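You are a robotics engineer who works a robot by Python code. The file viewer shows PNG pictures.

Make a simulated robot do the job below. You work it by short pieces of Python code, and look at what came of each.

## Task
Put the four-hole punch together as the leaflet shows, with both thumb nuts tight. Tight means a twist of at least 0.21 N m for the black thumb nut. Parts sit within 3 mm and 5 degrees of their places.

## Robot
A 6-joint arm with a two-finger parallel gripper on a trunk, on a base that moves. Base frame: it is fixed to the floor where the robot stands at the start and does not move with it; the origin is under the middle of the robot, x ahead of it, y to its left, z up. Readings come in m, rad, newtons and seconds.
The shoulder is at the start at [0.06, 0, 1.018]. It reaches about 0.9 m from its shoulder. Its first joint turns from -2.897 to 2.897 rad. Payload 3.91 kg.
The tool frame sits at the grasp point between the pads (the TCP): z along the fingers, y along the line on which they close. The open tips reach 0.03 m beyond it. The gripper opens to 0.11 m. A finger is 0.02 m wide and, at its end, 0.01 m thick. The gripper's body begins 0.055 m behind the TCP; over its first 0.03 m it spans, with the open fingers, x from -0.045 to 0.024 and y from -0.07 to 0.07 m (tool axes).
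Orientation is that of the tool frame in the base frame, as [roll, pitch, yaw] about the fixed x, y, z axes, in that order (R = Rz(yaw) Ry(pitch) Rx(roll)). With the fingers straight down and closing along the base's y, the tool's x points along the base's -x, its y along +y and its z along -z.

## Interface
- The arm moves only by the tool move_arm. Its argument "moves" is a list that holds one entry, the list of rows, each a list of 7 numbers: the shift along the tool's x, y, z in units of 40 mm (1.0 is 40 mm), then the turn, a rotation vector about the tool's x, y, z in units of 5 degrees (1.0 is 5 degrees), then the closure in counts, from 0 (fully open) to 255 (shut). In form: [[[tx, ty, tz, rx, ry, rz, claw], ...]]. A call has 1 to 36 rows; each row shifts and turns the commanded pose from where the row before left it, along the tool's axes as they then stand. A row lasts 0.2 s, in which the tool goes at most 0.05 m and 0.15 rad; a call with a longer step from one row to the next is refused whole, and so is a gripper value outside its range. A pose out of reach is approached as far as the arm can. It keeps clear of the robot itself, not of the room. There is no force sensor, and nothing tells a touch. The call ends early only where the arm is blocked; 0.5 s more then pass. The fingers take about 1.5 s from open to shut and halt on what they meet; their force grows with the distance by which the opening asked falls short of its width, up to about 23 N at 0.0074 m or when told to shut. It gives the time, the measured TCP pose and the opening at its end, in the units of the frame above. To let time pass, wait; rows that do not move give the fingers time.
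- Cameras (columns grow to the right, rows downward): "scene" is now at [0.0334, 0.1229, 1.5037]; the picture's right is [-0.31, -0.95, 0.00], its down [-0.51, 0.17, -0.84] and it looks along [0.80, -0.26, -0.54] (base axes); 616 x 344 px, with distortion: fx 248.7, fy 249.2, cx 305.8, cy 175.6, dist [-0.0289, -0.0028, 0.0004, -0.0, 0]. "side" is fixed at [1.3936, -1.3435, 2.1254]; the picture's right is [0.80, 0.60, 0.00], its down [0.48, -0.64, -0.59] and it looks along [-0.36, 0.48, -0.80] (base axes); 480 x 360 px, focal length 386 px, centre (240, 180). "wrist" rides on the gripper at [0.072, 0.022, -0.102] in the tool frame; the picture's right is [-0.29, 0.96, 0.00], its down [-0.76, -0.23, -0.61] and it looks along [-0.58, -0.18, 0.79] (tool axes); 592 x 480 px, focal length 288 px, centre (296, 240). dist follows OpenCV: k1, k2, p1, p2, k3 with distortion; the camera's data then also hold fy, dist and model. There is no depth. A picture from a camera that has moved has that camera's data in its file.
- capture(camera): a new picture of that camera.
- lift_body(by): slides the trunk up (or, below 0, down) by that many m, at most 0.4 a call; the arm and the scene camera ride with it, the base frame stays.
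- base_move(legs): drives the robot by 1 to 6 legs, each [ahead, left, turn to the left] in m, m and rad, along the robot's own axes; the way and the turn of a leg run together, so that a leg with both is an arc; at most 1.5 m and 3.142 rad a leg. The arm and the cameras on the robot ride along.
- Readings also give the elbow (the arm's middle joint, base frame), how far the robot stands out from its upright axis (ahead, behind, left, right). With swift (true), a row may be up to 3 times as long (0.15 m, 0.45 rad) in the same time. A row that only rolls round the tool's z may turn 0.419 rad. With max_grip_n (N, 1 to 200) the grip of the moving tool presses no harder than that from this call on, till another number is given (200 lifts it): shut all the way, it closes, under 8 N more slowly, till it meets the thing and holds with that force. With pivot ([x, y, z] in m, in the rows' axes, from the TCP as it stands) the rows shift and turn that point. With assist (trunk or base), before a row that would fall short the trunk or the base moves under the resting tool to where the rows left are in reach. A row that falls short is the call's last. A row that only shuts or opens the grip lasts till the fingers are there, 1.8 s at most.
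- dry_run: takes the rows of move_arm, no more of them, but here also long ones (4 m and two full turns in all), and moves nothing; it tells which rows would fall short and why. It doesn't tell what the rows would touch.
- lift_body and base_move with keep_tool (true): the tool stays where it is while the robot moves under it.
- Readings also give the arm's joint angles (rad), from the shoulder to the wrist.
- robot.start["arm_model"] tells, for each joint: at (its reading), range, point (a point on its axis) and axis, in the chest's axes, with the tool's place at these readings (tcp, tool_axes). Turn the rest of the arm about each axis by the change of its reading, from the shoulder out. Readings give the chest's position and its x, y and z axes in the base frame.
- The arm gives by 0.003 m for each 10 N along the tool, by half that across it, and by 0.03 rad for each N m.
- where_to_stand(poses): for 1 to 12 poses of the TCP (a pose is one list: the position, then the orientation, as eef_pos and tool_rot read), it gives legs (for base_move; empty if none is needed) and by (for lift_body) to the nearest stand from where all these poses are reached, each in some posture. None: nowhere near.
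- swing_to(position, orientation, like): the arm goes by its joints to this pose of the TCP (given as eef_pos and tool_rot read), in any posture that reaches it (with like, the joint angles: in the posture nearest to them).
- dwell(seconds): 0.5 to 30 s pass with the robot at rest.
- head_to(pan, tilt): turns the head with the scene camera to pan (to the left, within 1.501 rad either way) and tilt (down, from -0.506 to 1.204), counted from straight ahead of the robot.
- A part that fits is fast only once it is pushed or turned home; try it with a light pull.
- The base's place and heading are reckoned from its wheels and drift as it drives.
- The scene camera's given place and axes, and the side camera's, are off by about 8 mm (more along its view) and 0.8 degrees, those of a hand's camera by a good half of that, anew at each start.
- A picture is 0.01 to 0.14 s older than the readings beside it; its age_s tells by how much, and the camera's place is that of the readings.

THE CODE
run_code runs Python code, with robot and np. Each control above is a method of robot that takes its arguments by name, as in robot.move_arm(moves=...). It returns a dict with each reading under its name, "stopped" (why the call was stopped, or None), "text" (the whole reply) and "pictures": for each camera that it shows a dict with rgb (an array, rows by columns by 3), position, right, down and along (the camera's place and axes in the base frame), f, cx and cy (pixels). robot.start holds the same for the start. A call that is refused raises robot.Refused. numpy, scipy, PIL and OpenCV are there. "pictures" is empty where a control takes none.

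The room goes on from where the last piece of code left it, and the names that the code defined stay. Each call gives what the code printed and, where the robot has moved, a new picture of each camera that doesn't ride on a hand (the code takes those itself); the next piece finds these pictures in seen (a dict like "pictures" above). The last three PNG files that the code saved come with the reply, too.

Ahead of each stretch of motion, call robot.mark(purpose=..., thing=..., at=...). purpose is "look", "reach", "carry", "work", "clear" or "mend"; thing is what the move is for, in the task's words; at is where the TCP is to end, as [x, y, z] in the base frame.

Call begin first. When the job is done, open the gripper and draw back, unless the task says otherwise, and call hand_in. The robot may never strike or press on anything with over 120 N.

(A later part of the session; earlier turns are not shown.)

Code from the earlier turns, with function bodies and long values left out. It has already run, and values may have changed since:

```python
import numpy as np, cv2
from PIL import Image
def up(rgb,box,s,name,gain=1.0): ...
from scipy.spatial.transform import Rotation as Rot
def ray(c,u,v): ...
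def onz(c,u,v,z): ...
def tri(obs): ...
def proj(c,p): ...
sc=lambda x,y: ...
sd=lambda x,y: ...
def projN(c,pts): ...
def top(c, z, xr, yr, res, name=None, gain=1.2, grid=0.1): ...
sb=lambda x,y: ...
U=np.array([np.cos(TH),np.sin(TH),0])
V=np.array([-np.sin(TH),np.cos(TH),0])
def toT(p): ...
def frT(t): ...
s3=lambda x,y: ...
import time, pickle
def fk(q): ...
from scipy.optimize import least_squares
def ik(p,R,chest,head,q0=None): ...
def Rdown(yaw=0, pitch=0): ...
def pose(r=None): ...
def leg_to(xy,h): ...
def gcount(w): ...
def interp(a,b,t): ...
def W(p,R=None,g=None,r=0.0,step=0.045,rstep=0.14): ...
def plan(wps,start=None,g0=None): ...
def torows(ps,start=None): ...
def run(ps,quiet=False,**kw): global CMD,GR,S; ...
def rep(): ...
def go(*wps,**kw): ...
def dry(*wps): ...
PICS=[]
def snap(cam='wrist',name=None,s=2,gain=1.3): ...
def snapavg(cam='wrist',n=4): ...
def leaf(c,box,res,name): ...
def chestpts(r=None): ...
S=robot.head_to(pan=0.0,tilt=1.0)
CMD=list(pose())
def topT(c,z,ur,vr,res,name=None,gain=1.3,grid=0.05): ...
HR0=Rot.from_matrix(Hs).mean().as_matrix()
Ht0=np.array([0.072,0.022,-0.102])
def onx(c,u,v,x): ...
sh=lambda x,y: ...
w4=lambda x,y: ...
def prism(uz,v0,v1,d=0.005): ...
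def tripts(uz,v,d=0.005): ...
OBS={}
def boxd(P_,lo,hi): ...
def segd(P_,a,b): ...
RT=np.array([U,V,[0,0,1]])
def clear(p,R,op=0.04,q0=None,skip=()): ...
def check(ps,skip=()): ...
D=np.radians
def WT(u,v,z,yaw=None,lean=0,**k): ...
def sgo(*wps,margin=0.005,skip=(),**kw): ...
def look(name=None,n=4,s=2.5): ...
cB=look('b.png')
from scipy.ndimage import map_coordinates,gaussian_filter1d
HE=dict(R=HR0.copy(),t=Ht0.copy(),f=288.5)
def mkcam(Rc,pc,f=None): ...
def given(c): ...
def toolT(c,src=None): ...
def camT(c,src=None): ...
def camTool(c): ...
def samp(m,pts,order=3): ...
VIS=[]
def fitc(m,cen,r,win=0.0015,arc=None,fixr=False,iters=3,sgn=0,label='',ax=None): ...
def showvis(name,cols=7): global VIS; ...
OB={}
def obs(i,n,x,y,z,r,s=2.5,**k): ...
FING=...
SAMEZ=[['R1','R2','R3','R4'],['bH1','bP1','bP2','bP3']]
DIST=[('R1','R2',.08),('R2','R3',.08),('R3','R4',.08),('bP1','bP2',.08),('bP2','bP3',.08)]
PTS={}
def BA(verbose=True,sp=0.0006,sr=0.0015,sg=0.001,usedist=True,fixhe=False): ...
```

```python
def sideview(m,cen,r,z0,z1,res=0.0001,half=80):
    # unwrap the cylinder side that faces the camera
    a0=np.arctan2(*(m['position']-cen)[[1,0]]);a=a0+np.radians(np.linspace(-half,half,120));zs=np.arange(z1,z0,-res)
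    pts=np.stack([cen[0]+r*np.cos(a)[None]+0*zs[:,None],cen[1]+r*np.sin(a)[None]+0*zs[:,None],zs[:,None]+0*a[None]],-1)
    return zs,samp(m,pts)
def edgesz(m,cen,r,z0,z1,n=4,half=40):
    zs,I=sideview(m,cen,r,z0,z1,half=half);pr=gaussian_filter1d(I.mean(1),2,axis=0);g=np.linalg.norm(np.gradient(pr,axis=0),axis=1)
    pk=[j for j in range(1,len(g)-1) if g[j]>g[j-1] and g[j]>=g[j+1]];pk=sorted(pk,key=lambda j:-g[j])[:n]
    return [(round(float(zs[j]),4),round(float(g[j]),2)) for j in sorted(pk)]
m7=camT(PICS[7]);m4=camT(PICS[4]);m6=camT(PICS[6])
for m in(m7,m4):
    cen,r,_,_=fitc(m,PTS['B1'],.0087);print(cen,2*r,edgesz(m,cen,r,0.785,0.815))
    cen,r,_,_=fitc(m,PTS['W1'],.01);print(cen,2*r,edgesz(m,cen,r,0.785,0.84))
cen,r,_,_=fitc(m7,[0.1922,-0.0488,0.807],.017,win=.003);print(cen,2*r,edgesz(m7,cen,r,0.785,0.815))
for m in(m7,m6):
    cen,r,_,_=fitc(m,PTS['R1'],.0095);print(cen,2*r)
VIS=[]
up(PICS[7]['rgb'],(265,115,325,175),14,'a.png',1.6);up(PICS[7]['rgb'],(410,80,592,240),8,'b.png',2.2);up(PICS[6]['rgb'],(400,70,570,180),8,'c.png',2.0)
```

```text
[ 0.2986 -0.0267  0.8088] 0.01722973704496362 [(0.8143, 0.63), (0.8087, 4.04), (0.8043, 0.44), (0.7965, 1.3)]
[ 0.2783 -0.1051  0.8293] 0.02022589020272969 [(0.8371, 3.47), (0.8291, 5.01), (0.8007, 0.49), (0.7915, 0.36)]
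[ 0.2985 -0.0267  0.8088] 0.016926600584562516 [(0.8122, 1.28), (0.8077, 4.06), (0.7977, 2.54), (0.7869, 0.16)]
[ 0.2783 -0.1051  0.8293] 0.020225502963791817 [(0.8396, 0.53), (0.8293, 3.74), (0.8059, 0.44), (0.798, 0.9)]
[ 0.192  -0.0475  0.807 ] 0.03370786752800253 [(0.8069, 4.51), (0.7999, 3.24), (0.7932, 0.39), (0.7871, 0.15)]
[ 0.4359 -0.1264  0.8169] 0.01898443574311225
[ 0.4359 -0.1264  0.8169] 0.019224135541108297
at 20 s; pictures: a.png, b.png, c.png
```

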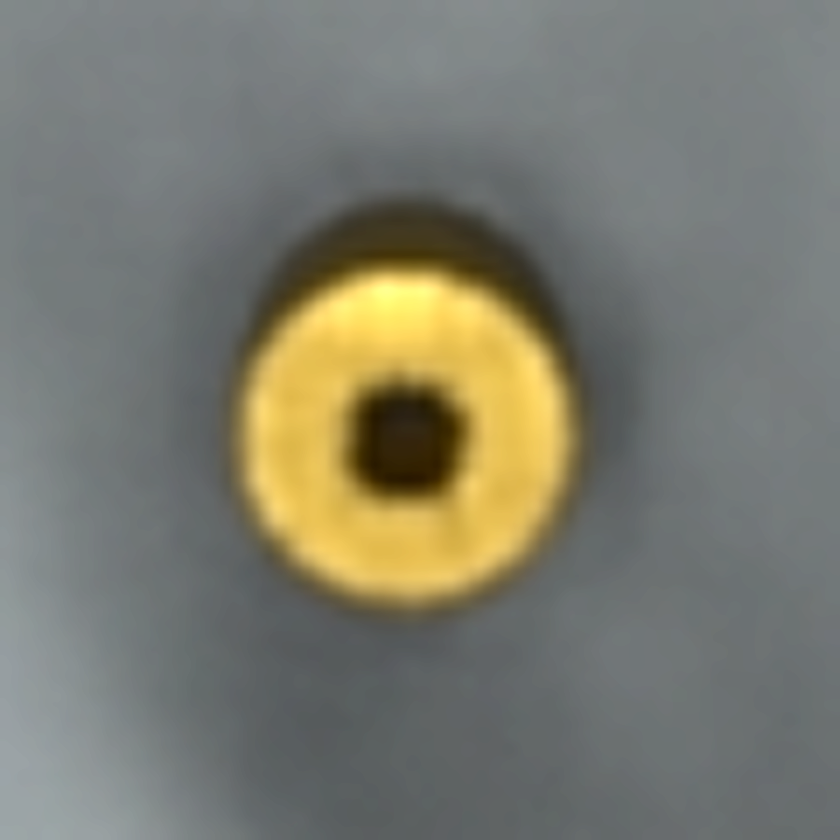

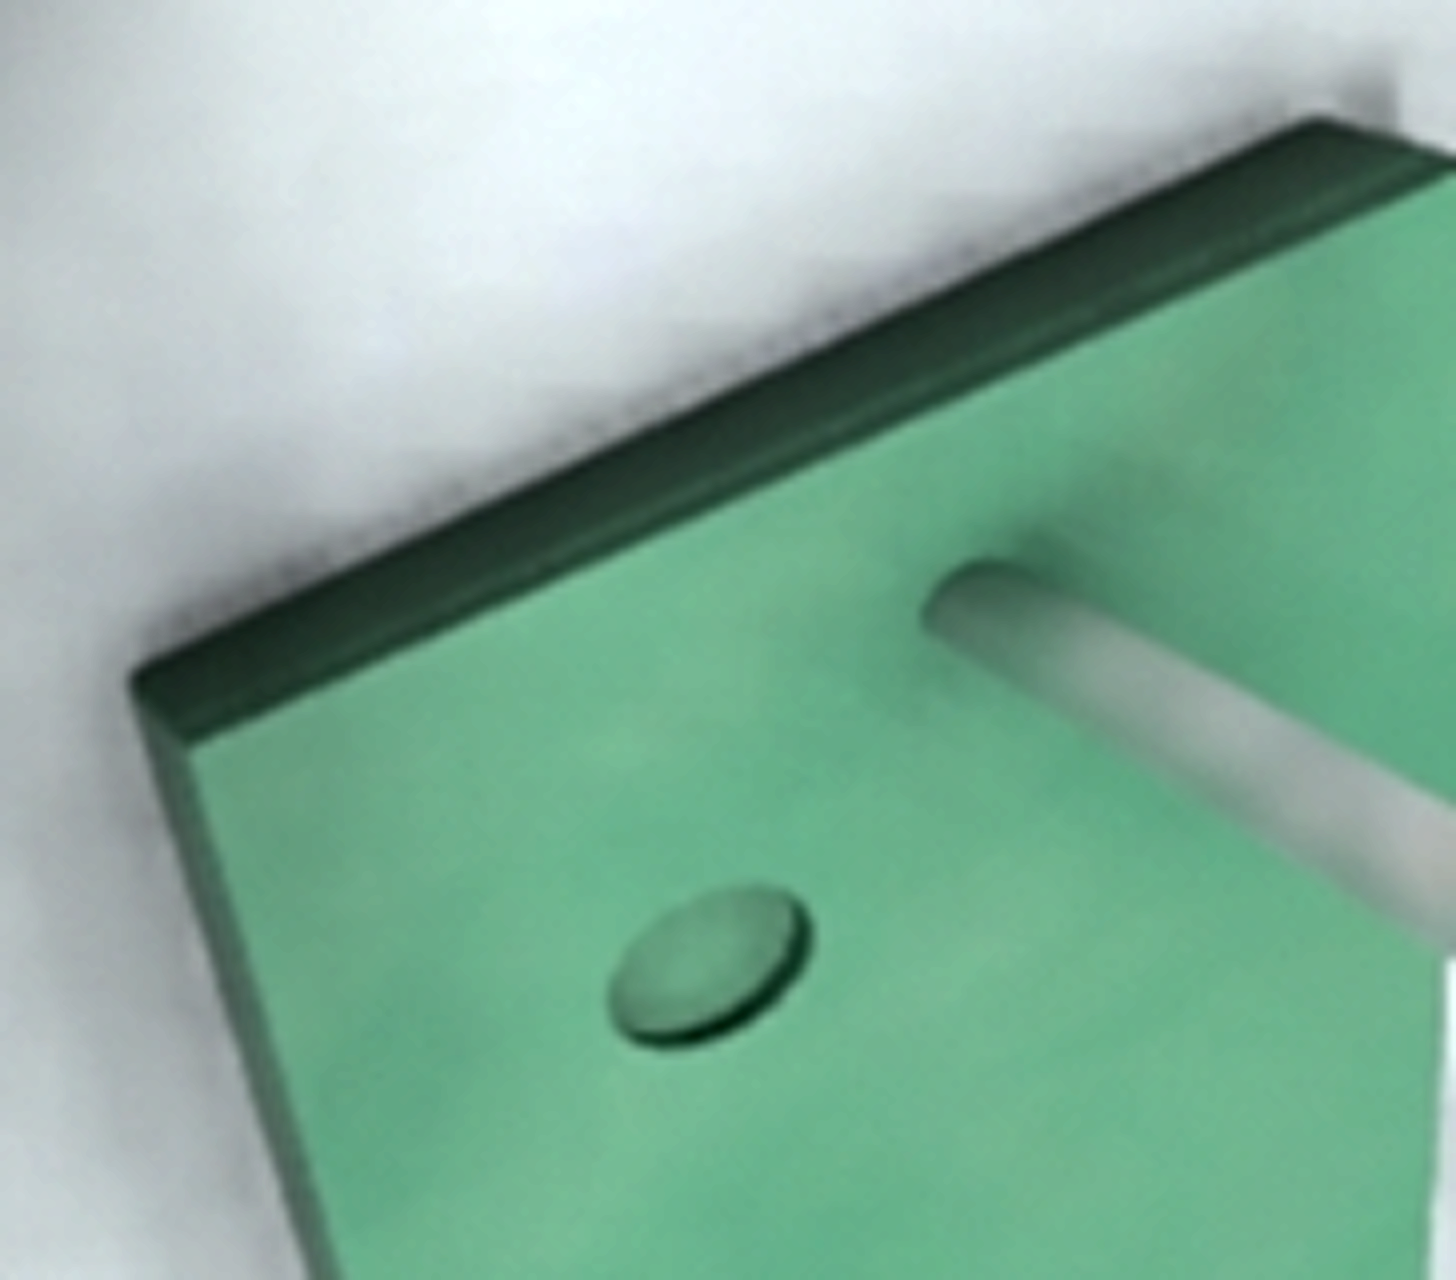

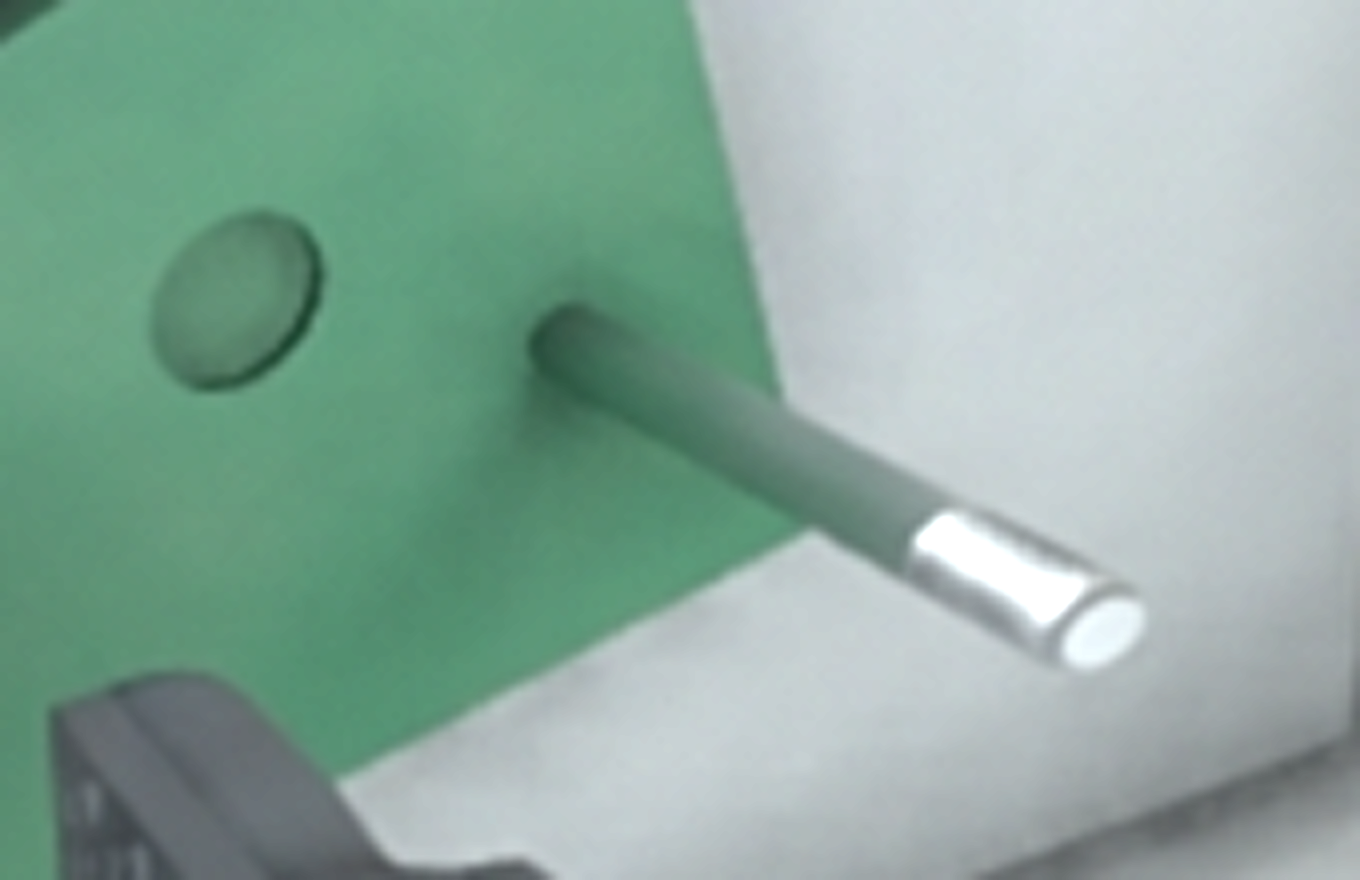

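```python
def zon(m,px,xy):
    o,d=ray(m,*px);t=((np.array(xy[:2])-o[:2])@d[:2])/(d[:2]@d[:2]);p=o+t*d;return p[2],np.linalg.norm(p[:2]-np.array(xy[:2]))
def cp(x,y,x0,y0,s):return (x0+(x+.5)/s-.5,y0+(y+.5)/s-.5)
def facing(m,cen,half=75):
    a=np.degrees(np.arctan2(*(m['position']-np.array(cen))[[1,0]]));return (a-half,a+half)
zb=0.8169
c0=onz(m7,*cp(975,605,410,80,8),zb);S1=fitc(m7,c0,.004,arc=facing(m7,c0),win=.002,label='S1');print(S1)
c0=onz(m6,*cp(570,342,400,70,8),zb);S1b=fitc(m6,c0,.004,arc=facing(m6,c0),win=.002,fixr=True,label='S1');print(S1b)
print('stud top',zon(m6,cp(1102,632,400,70,8),S1b[0]),'thread start',edgesz(m6,S1b[0],.004,0.86,0.93))
ct=onz(m7,*cp(190,750,410,80,8),zb);print('corner',ct,zon(m7,cp(130,682,410,80,8),ct))
print('recess depth',edgesz(m7,PTS['R1'],-.0095,0.808,0.822),edgesz(m6,PTS['R1'],-.0095,0.808,0.822))
c0=onz(m6,*cp(570,632,0,0,2.5),zb);S2=fitc(m6,c0,.004,arc=facing(m6,c0),win=.002,fixr=True,label='S2');print(S2,zon(m6,cp(531,768,0,0,2.5),S2[0]),np.linalg.norm(S2[0]-S1b[0]))
showvis('a.png')
topT(m6 if False else mkcamB(m6) if False else dict(m6,position=frT(m6['position']),right=RT.T@m6['right'],down=RT.T@m6['down'],along=RT.T@m6['along']),zb,(0.37,0.57),(-0.44,-0.04),0.0003,'b.png',1.6,0.02);
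```

```text
(array([ 0.4566, -0.0937,  0.8169]), np.float64(0.003880794505941598), array([530.5359, 154.5652]), 0.03930933939509119)
(array([ 0.4568, -0.0931,  0.8169]), 0.004, array([470.0399, 111.8512]), 0.06894327975201667)
stud top (np.float64(0.9108636427483077), np.float64(0.00015066944540680115)) thread start [(0.9179, 2.32), (0.9122, 4.96), (0.91, 6.27), (0.8904, 6.04)]
corner [ 0.3898 -0.0827  0.8169] (np.float64(0.8011305175806963), np.float64(2.5412727789811225e-05))
recess depth [(0.8193, 0.28), (0.8168, 5.07), (0.8139, 3.72), (0.8094, 0.32)] [(0.8209, 0.16), (0.817, 2.44), (0.8136, 1.77), (0.8098, 0.04)]
(array([ 0.4975, -0.3909,  0.8169]), 0.004, array([227.7566, 251.7308]), 0.10706470487962122) (np.float64(0.9058578499180981), np.float64(0.00022182002181633925)) 0.3005830052172558
at 20 s; pictures: a.png, b.png
```

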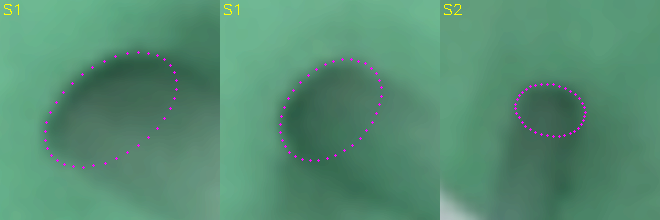

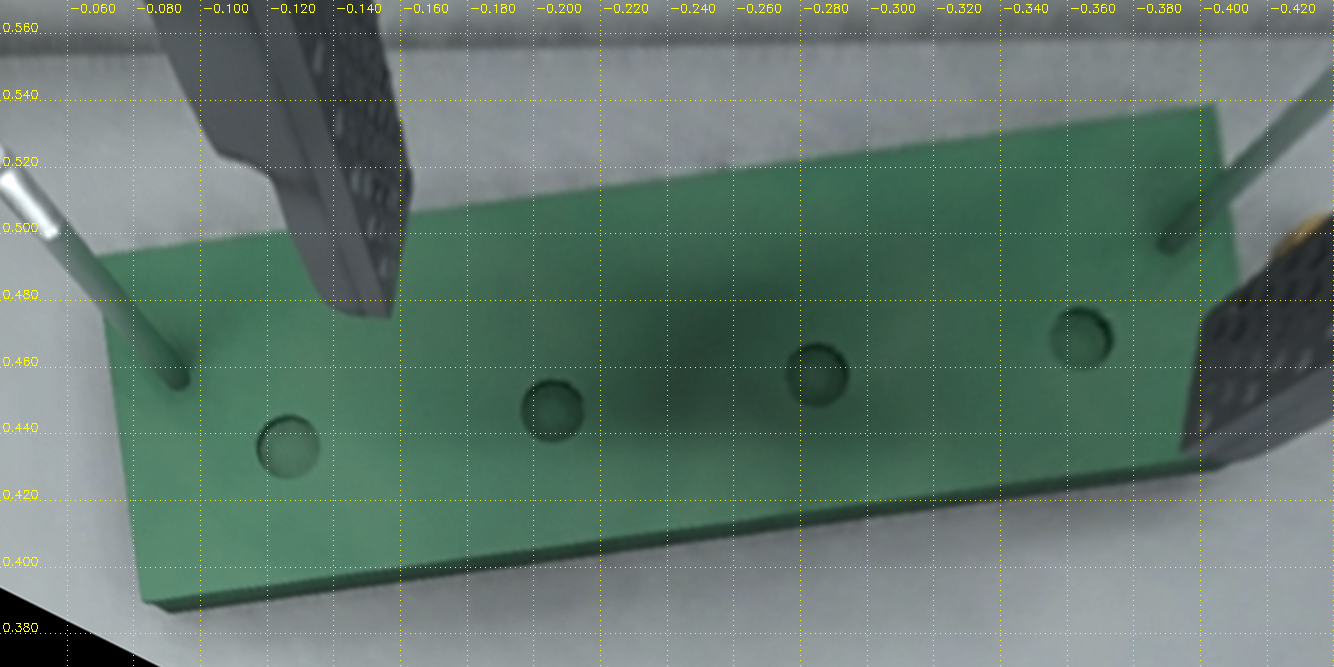

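```python
ZT=0.8008
OBS['stud']=np.array([[a+dx,b+dy,z] for a,b in [(0.4567,-0.0933),(0.4973,-0.3906)] for z in np.arange(.817,.9115,.003) for dx,dy in[(.004,0),(-.004,0),(0,.004),(0,-.004)]])
def off(c):
    # commanded minus actual (camera-refined) tool position, table frame
    return toT(CMD[0])-toolT(c)[0]
b1=fitc(m7,onz(m7,*OB[7,'B1'],0.8112),.0086)[0];o=off(PICS[7]);print(b1,o);VIS=[]
tg=np.array([b1[0],b1[1],0.8355])+o
robot.mark(purpose='reach',thing='brass die',at=list(frT(tg)))
sgo(WT(tg[0],tg[1],0.86,g=gcount(0.036),r=0.01,step=0.03),WT(*tg,step=0.015))
c=look()
m=camT(c);print(fitc(m,b1,.0086,label='pre'))
up(c['rgb'],(230,150,370,270),8,'a.png',1.6)
```

```text
[ 0.2989 -0.0259  0.8112] [-0.0008 -0.0011 -0.0003]
5 rows; ik err 0.0 {'leaf': ('fore', 0.067), 'mailer': ('f', 0.06), 'wall': ('body2', 0.221), 'stud': ('body2', 0.099)} elbow min 1.11 J6 min 0.81 J7 2.35 2.36
t 21.2 T [ 0.2993 -0.027   0.8336] err mm [ 1.3  0.  -1.6] rot deg [-0.25  0.18 -0.15] open 0.0367 q [-0.695, 1.229, 0.0, 1.101, -0.002, 0.815, 2.36] chestz 1.1427
pic 8
(array([ 0.2987, -0.0262,  0.8112]), np.float64(0.008791314516953018), array([296.5403, 211.0321]), 0.07091069295709909)
at 21 s; pictures: scene, side, a.png
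```

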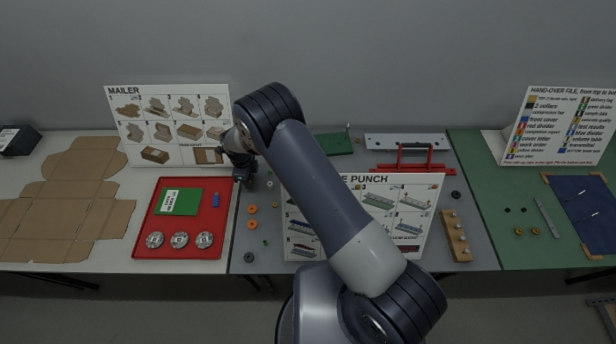

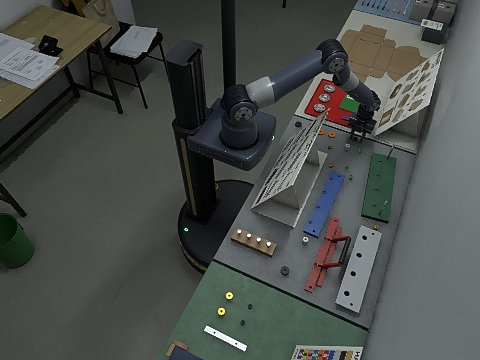

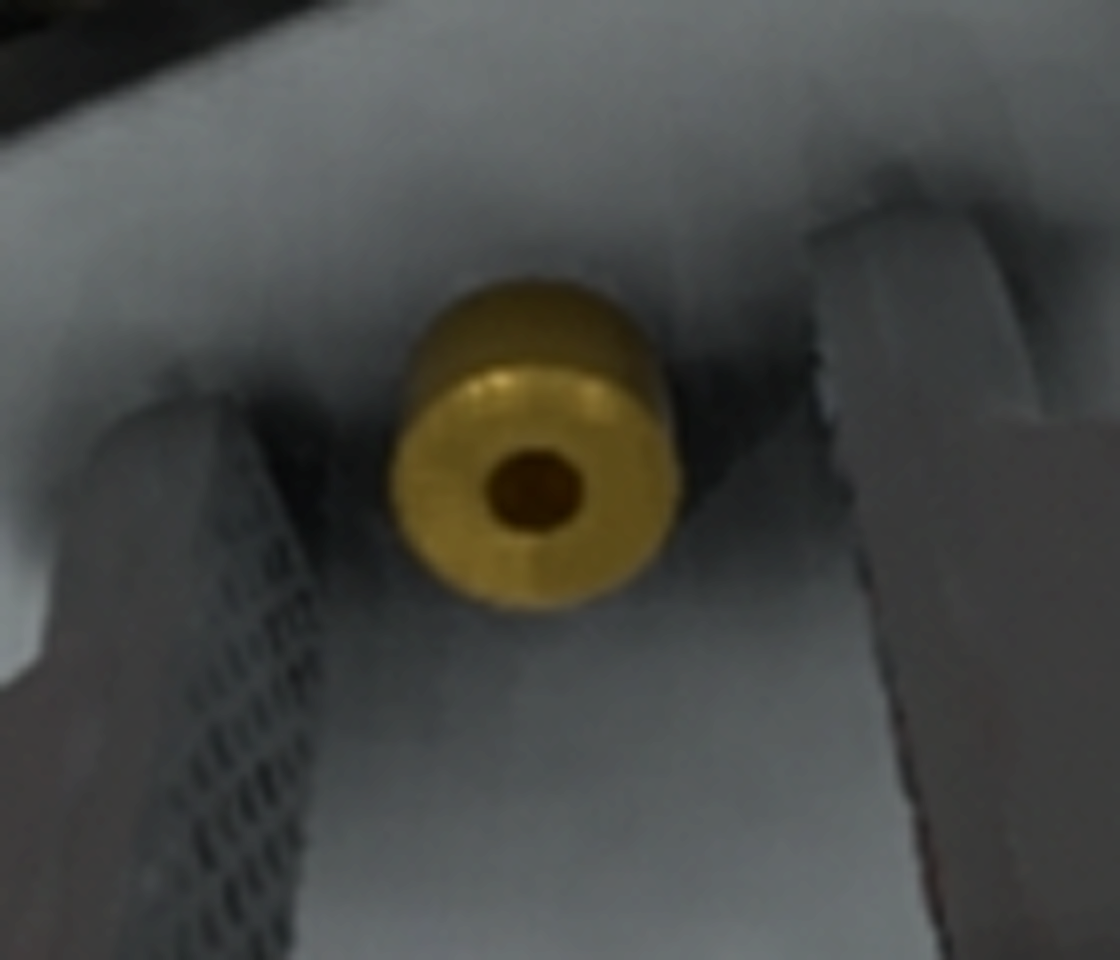

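```python
OB[8,'B1']=fitc(m,b1,.003,label='hole')[2]
print(edgesz(m,fitc(m,b1,.003)[0],.009,0.795,0.815),toolT(c,'given')[0])
def grip(g,**kw):run([(CMD[0],CMD[1],float(g))],**kw)
grip(255,max_grip_n=18)
c=look();cg=c
m=camT(c);h=fitc(m,b1,.003,label='hole');print(h,toolT(c,'given')[0])
p,R=toolT(c);print('in tool',R.T@(h[0]-p))
mt=camTool(c);zt=0.8336-0.8112
print(fitc(mt,[0,0,zt],.003,label='tool'))
showvis('a.png')
up(c['rgb'],(230,150,370,270),8,'b.png',2)
```

```text
[(0.8138, 0.94), (0.8117, 3.05), (0.8067, 0.29), (0.8002, 1.74)] [ 0.2989 -0.027   0.8344]
t 22.3 T [ 0.299  -0.027   0.8341] err mm [ 1.   0.1 -1.1] rot deg [-0.04  0.38 -0.03] open 0.0158 q [-0.693, 1.227, 0.0, 1.101, 0.003, 0.815, 2.354] chestz 1.1427
pic 9
(array([ 0.299 , -0.0268,  0.8112]), np.float64(0.0031288899975640107), array([298.3926, 211.3475]), 0.06658362700138883) [ 0.2993 -0.0265  0.8355]
in tool [0.0001 0.0001 0.0229]
(array([0.0004, 0.0002, 0.0224]), np.float64(0.0031144779664004805), array([298.3937, 211.3497]), 0.06400611468142259)
at 22 s; pictures: scene, side, a.png, b.png
```

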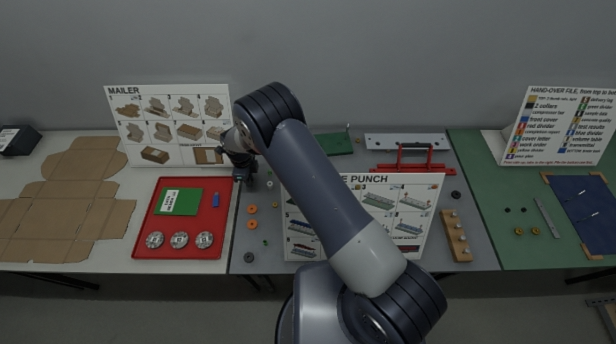

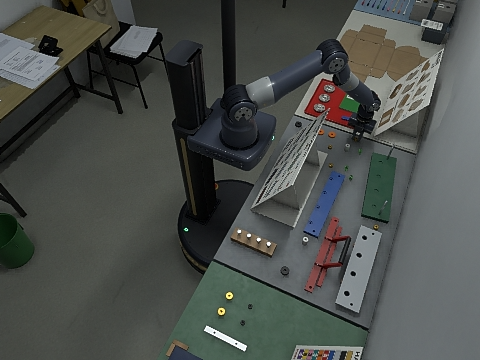

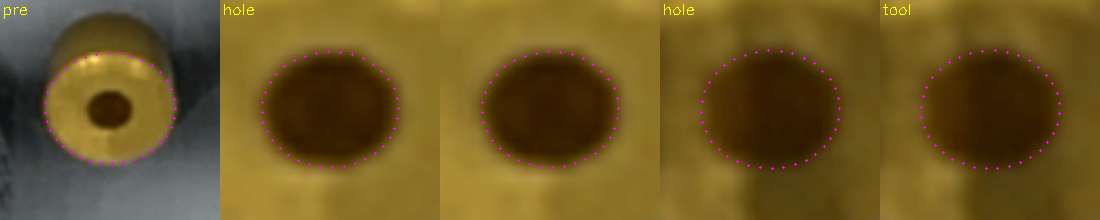

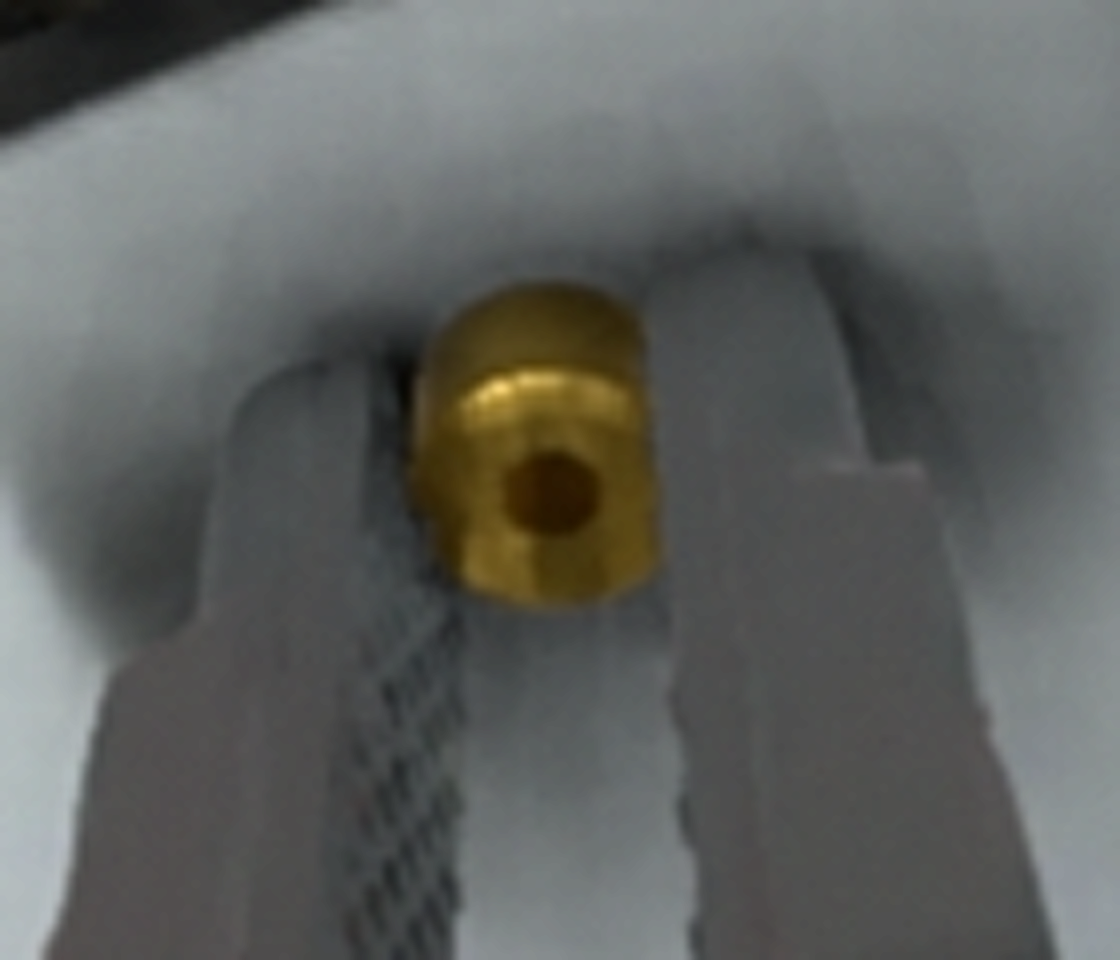

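```python
R1=PTS['R1'];p0=toT(CMD[0])
robot.mark(purpose='carry',thing='brass die',at=list(frT([R1[0],R1[1],0.848])))
sgo(WT(p0[0],p0[1],0.895,r=0.035,step=0.035),WT(R1[0]-0.001,R1[1]-0.001,0.905,-130,r=0.02),WT(R1[0]-0.001,R1[1]-0.0005,0.870,step=0.02))
c=look('a.png');m=camT(c)
print(toolT(c,'given')[0])
h=fitc(m,R1,.0096,arc=facing(m,R1,100),fixr=True,win=.002,label='R1');print(h)
print(fitc(camTool(c),[0,0,0.0225],.003,label='tool'))
showvis('b.png')
```

```text
9 rows; ik err 0.0 {'leaf': ('fore', 0.075), 'mailer': ('cam', 0.047), 'wall': ('cam', 0.057), 'stud': ('body', 0.02)} elbow min 0.8 J6 min 0.83 J7 2.36 2.7
t 24.5 T [ 0.4355 -0.1255  0.8678] err mm [ 0.7  1.5 -2.2] rot deg [-0.09 -0.05 -0.15] open 0.0158 q [-0.426, 1.295, 0.0, 0.801, 0.0, 1.045, 2.702] chestz 1.1427
pic 10
[ 0.4354 -0.1268  0.8698]
(array([ 0.435 , -0.1253,  0.8169]), 0.0096, array([297.0067, 186.1113]), 0.19228936742517033)
(array([0.0004, 0.0001, 0.0225]), np.float64(0.003200488400888276), array([298.1975, 211.3041]), 0.1307377937835325)
at 25 s; pictures: scene, side, a.png, b.png
```

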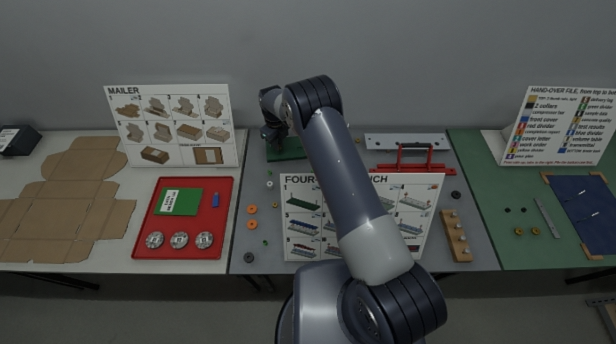

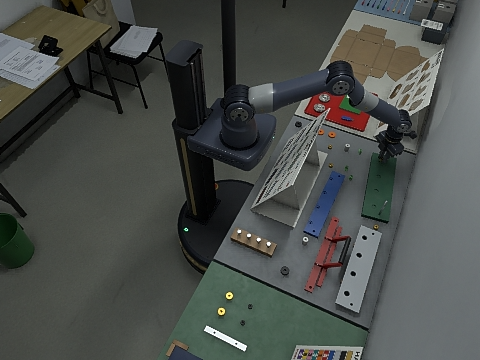

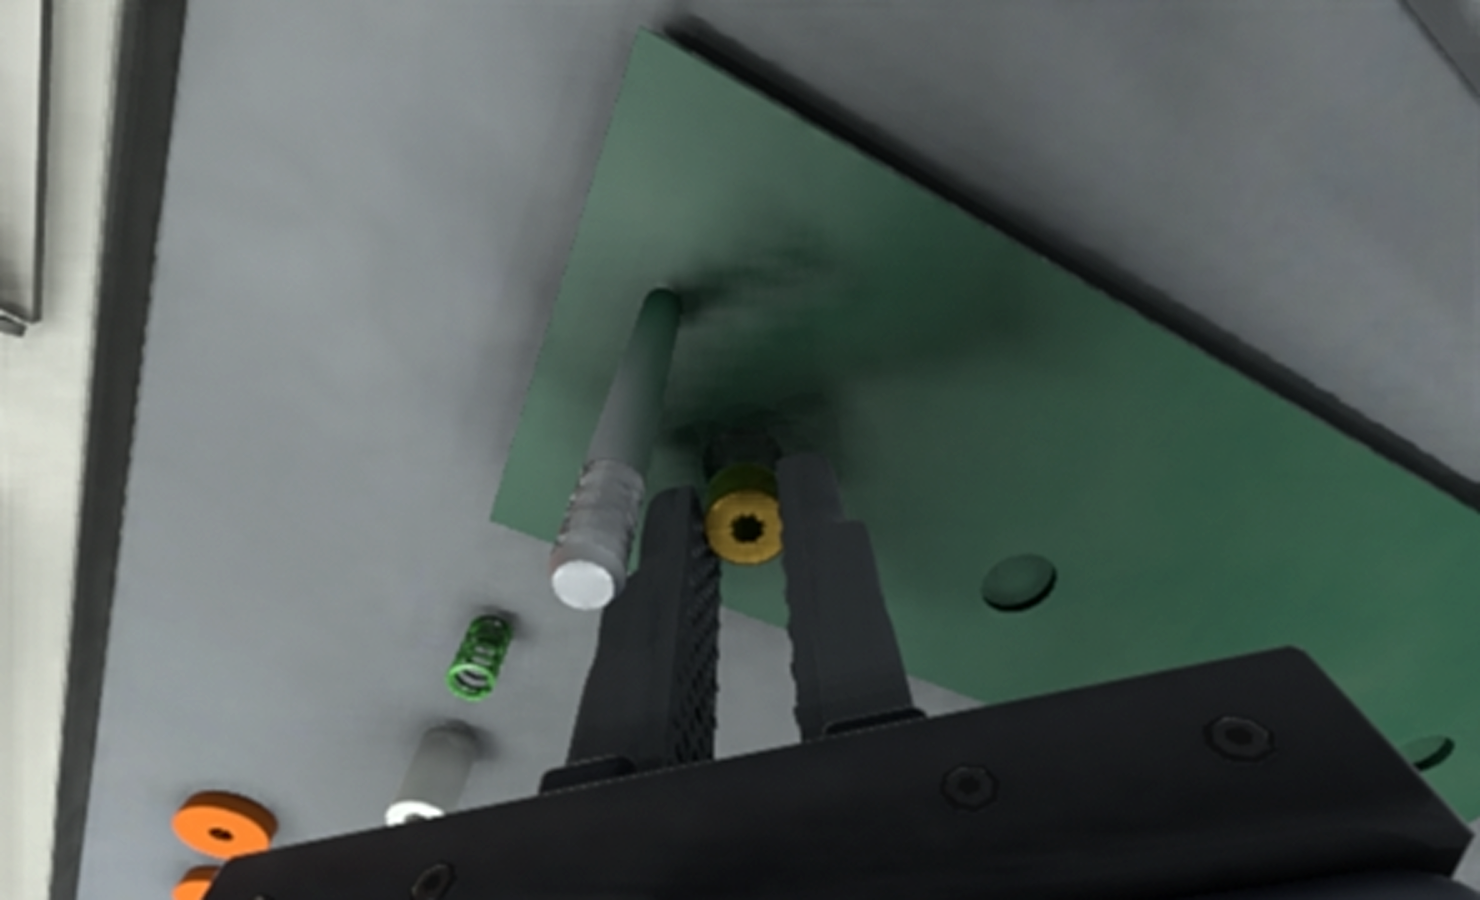

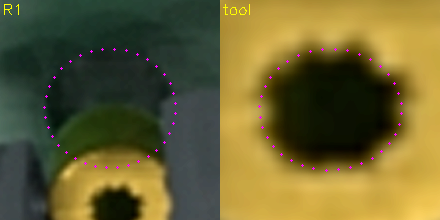

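```python
def line(a,b,n=None,tag=None,d=0.004):
    a,b=np.array(a,float),np.array(b,float);L=np.linalg.norm(b-a);n=n or max(3,int(L/d));t=np.linspace(0.003/L,1-0.003/L,n)
    return [(a+(b-a)*s,(b-a)/L,tag) for s in t]
def circ(c,r,n=24,tag=None):
    return [(np.array(c)+r*np.array([np.cos(a),np.sin(a),0]),np.array([-np.sin(a),np.cos(a),0]),tag) for a in np.arange(n)*2*np.pi/n]
def rect(x0,x1,y0,y1,z,tag=''):
    return line((x0,y0,z),(x1,y0,z),tag=tag+'F')+line((x1,y0,z),(x1,y1,z),tag=tag+'R')+line((x1,y1,z),(x0,y1,z),tag=tag+'B')+line((x0,y1,z),(x0,y0,z),tag=tag+'L')
def hull(mask,m,pts,pad=3):
    u,v=projN(m,np.array(pts,float));ok=u>-9e3
    h=cv2.convexHull(np.c_[u,v][ok].clip(-3000,3000).astype(np.int32));cv2.fillConvexPoly(mask,h,1);cv2.polylines(mask,[h],True,1,2*pad)
def boxpts(lo,hi):return [[x,y,z] for x in(lo[0],hi[0]) for y in(lo[1],hi[1]) for z in(lo[2],hi[2])]
def cylpts(c,r,z0,z1):return [[c[0]+r*np.cos(a),c[1]+r*np.sin(a),z] for a in np.arange(12)*np.pi/6 for z in(z0,z1)]
def handmask(c):
    mask=np.zeros((480,592),np.uint8);mt=camTool(c);h=c['opening']/2
    for s in(1,-1):
        hull(mask,mt,boxpts((-.01,s*h,-.055),(.01,s*(h+.0105),.03)));hull(mask,mt,boxpts((-.011,s*h,-.06),(.011,s*(h+.016),.008)));hull(mask,mt,boxpts((-.013,s*(h-.002),-.075),(.016,s*(h+.017),-.047)))
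    poly=np.array([[0,480],[40,415],[90,338],[520,255],[592,328],[592,480]]);cv2.fillPoly(mask,[poly],1);cv2.polylines(mask,[poly],True,1,6)
    for pts in c.get('held',[]):hull(mask,mt,pts)
    return mask
def Tobj(o):return Rot.from_euler('z',o[3]).as_matrix(),np.array(o[:3])
def findedges(m,Pw,Tw,mask,win=4,gmin=3.0):
    u,v=projN(m,Pw);u2,v2=projN(m,Pw+Tw*1e-4);t=np.c_[u2-u,v2-v];t/=np.linalg.norm(t,axis=1)[:,None]+1e-12;n=np.c_[-t[:,1],t[:,0]]
    ok=(u>win+2)&(u<589-win)&(v>win+2)&(v<477-win);ok[ok]&=mask[v[ok].round().astype(int),u[ok].round().astype(int)]==0
    s=np.arange(-win,win+.01,.25);I=0;img=m['rgb'].astype(np.float32)
    for k in(-1,0,1):
        I=I+cv2.remap(img,(u[:,None]+n[:,:1]*s+k*t[:,:1]).astype(np.float32),(v[:,None]+n[:,1:]*s+k*t[:,1:]).astype(np.float32),cv2.INTER_CUBIC)/3
    g=np.linalg.norm(np.gradient(gaussian_filter1d(I,2,axis=1,mode='nearest'),axis=1),axis=2)*4
    j=g[:,1:-1].argmax(1)+1;i=np.arange(len(u));d2=g[i,j-1]-2*g[i,j]+g[i,j+1]
    o_=s[j]+.25*np.clip(0.5*(g[i,j-1]-g[i,j+1])/np.where(d2<0,d2,-1e9),-1,1)
    ok&=(g[i,j]>gmin)&(j>1)&(j<len(s)-2)
    return ok,np.c_[u,v]+n*o_[:,None],n
def arrs(model):return np.array([a for a,b,c in model]),np.array([b for a,b,c in model]),np.array([str(c) for a,b,c in model])
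def occl(c,m,cyls):
    mask=handmask(c)
    for pts in cyls:hull(mask,m,pts,2)
    return mask
d=PTS['R4']-PTS['R1'];BASE=np.r_[(PTS['R1']+PTS['R4'])/2,np.arctan2(d[1],d[0])]
def B(x,y,z=0):R,t=Tobj(BASE);return R@np.array([x,y,z])+t
def toB(p):R,t=Tobj(BASE);return R.T@(np.array(p)-t)
print(BASE,toB(S1b[0]),toB(S2[0]),toB(ct),toB([0.539,-0.4045,zb]))
XS=[-.12,-.04,.04,.12]
def studcyl(z0=0.004):return [cylpts(B(s*.15,.025),.0042,BASE[2]+z0,0.911) for s in(1,-1)]
def basemodel(free=(0,1,2,3),e=(-.1685,.1685,-.040,.065)):
    M=rect(*e,0)
    for k in free:M+=circ((XS[k],0,0),.00955,tag='R%d'%(k+1))
    return M
def draw(m,Pw,name,E=None,box=(0,0,592,360),s=2.5,gain=1.6):
    x0,y0,x1,y1=box;im=np.clip(cv2.resize(np.ascontiguousarray(m['rgb'][y0:y1,x0:x1]),None,fx=s,fy=s,interpolation=cv2.INTER_CUBIC)*float(gain),0,255).astype(np.uint8)
    u,v=projN(m,Pw)
    for a,b in zip(u,v):
        if -50<a<700 and -50<b<600:cv2.circle(im,(int(round((a-x0+.5)*s-.5)),int(round((b-y0+.5)*s-.5))),1,(255,0,255),-1)
    if E is not None:
        for a,b in E:cv2.circle(im,(int(round((a-x0+.5)*s-.5)),int(round((b-y0+.5)*s-.5))),1,(255,255,0),-1)
    Image.fromarray(im).save(name)
def prior(c):
    a=(toT(c['tool'][0]),RT@c['tool'][1]);b=toolT(c,'given');return interp(a,b,0.4)
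def localize(c,model,cyls=(),obj=None,name=None,wins=(5,2.5,2),tags=False,sp=0.0007,sr=0.002):
    Ro,to=Tobj(BASE if obj is None else obj);Pm,Tm,tg=arrs(model);Pw=Pm@Ro.T+to;Tw=Tm@Ro.T
    p0,R0=prior(c);x=np.zeros(6);c['ref']=(p0,R0)
    for w in wins:
        m=camT(c);ok,E,n=findedges(m,Pw,Tw,occl(c,m,cyls),w)
        def f(x):
            R=Rot.from_rotvec(x[3:]).as_matrix()@R0;u,v=projN(mkcam(R@HE['R'],p0+x[:3]+R@HE['t']),Pw[ok])
            e=((np.c_[u,v]-E[ok])*n[ok]).sum(1);sc_=0.15*w
            return np.r_[np.sign(e)*np.sqrt(np.log1p((e/sc_)**2))*sc_/0.6,x[:3]/sp,x[3:]/sr]
        s=least_squares(f,x,x_scale=1e-3);x=s.x;c['ref']=(p0+x[:3],Rot.from_rotvec(x[3:]).as_matrix()@R0)
    m=camT(c);u,v=projN(m,Pw[ok]);e=((np.c_[u,v]-E[ok])*n[ok]).sum(1);c['edges']=(Pm[ok],E[ok],n[ok],tg[ok],Tm[ok])
    print('loc',c['id'],'n',ok.sum(),'med',np.median(np.abs(e)).round(2),'tool',c['ref'][0],'d prior',(x[:3]*1e3).round(2),np.degrees(x[3:]).round(2),'sd',(np.sqrt(np.diag(np.linalg.inv(s.jac.T@s.jac)))[:3]*1e3).round(2))
    if tags:print({t:(int((tg[ok]==t).sum()),round(float(np.median(e[tg[ok]==t])),2)) for t in sorted(set(tg[ok]))})
    if name:draw(m,Pw,name,E[ok])
    return m
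PICS[10]['held']=[cylpts((0,0),.0095,.022,.034)]
for i in(4,6,7,10):localize(PICS[i],basemodel((1,2,3) if i==10 else (0,1,2,3)),studcyl(),tags=True,name={6:'a.png',10:'b.png'}.get(i))
```

```text
[ 0.4521 -0.2453  0.8169 -1.435 ] [-0.1502  0.0253  0.    ] [0.1503 0.0252 0.    ] [-0.1696 -0.0397  0.    ] [0.1695 0.0645 0.    ]
loc 4 n 251 med 0.09 tool [ 0.2709 -0.2982  1.1593] d prior [ 0.37  0.09 -0.78] [-0.01 -0.02  0.05] sd [0.47 0.53 0.57]
{np.str_('B'): (60, 0.07), np.str_('F'): (84, -0.02), np.str_('L'): (15, -0.97), np.str_('R'): (20, -0.47), np.str_('R2'): (24, -0.17), np.str_('R3'): (24, -0.11), np.str_('R4'): (24, -0.03)}
loc 6 n 273 med 0.09 tool [ 0.392  -0.2399  1.001 ] d prior [-0.34 -0.1  -0.27] [-0.01 -0.04 -0.02] sd [0.27 0.32 0.28]
{np.str_('B'): (72, 0.08), np.str_('F'): (77, 0.01), np.str_('L'): (20, -1.49), np.str_('R'): (8, -0.65), np.str_('R1'): (24, -0.05), np.str_('R2'): (24, 0.03), np.str_('R3'): (24, -0.02), np.str_('R4'): (24, 0.08)}
loc 7 n 66 med 0.06 tool [ 0.3036 -0.0293  0.921 ] d prior [ 2.68 -0.2   0.72] [-0.03 -0.16  0.09] sd [0.32 0.42 0.57]
{np.str_('F'): (26, -0.07), np.str_('L'): (26, -0.02), np.str_('R1'): (14, -0.23)}
loc 10 n 123 med 0.23 tool [ 0.4366 -0.1275  0.8684] d prior [ 1.1  -1.52 -0.24] [-0.1  -0.01  0.05] sd [0.11 0.12 0.21]
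{np.str_('B'): (53, 0.02), np.str_('F'): (9, 0.25), np.str_('L'): (26, -0.38), np.str_('R2'): (24, 0.16), np.str_('R4'): (11, 0.36)}
at 25 s; pictures: a.png, b.png
```

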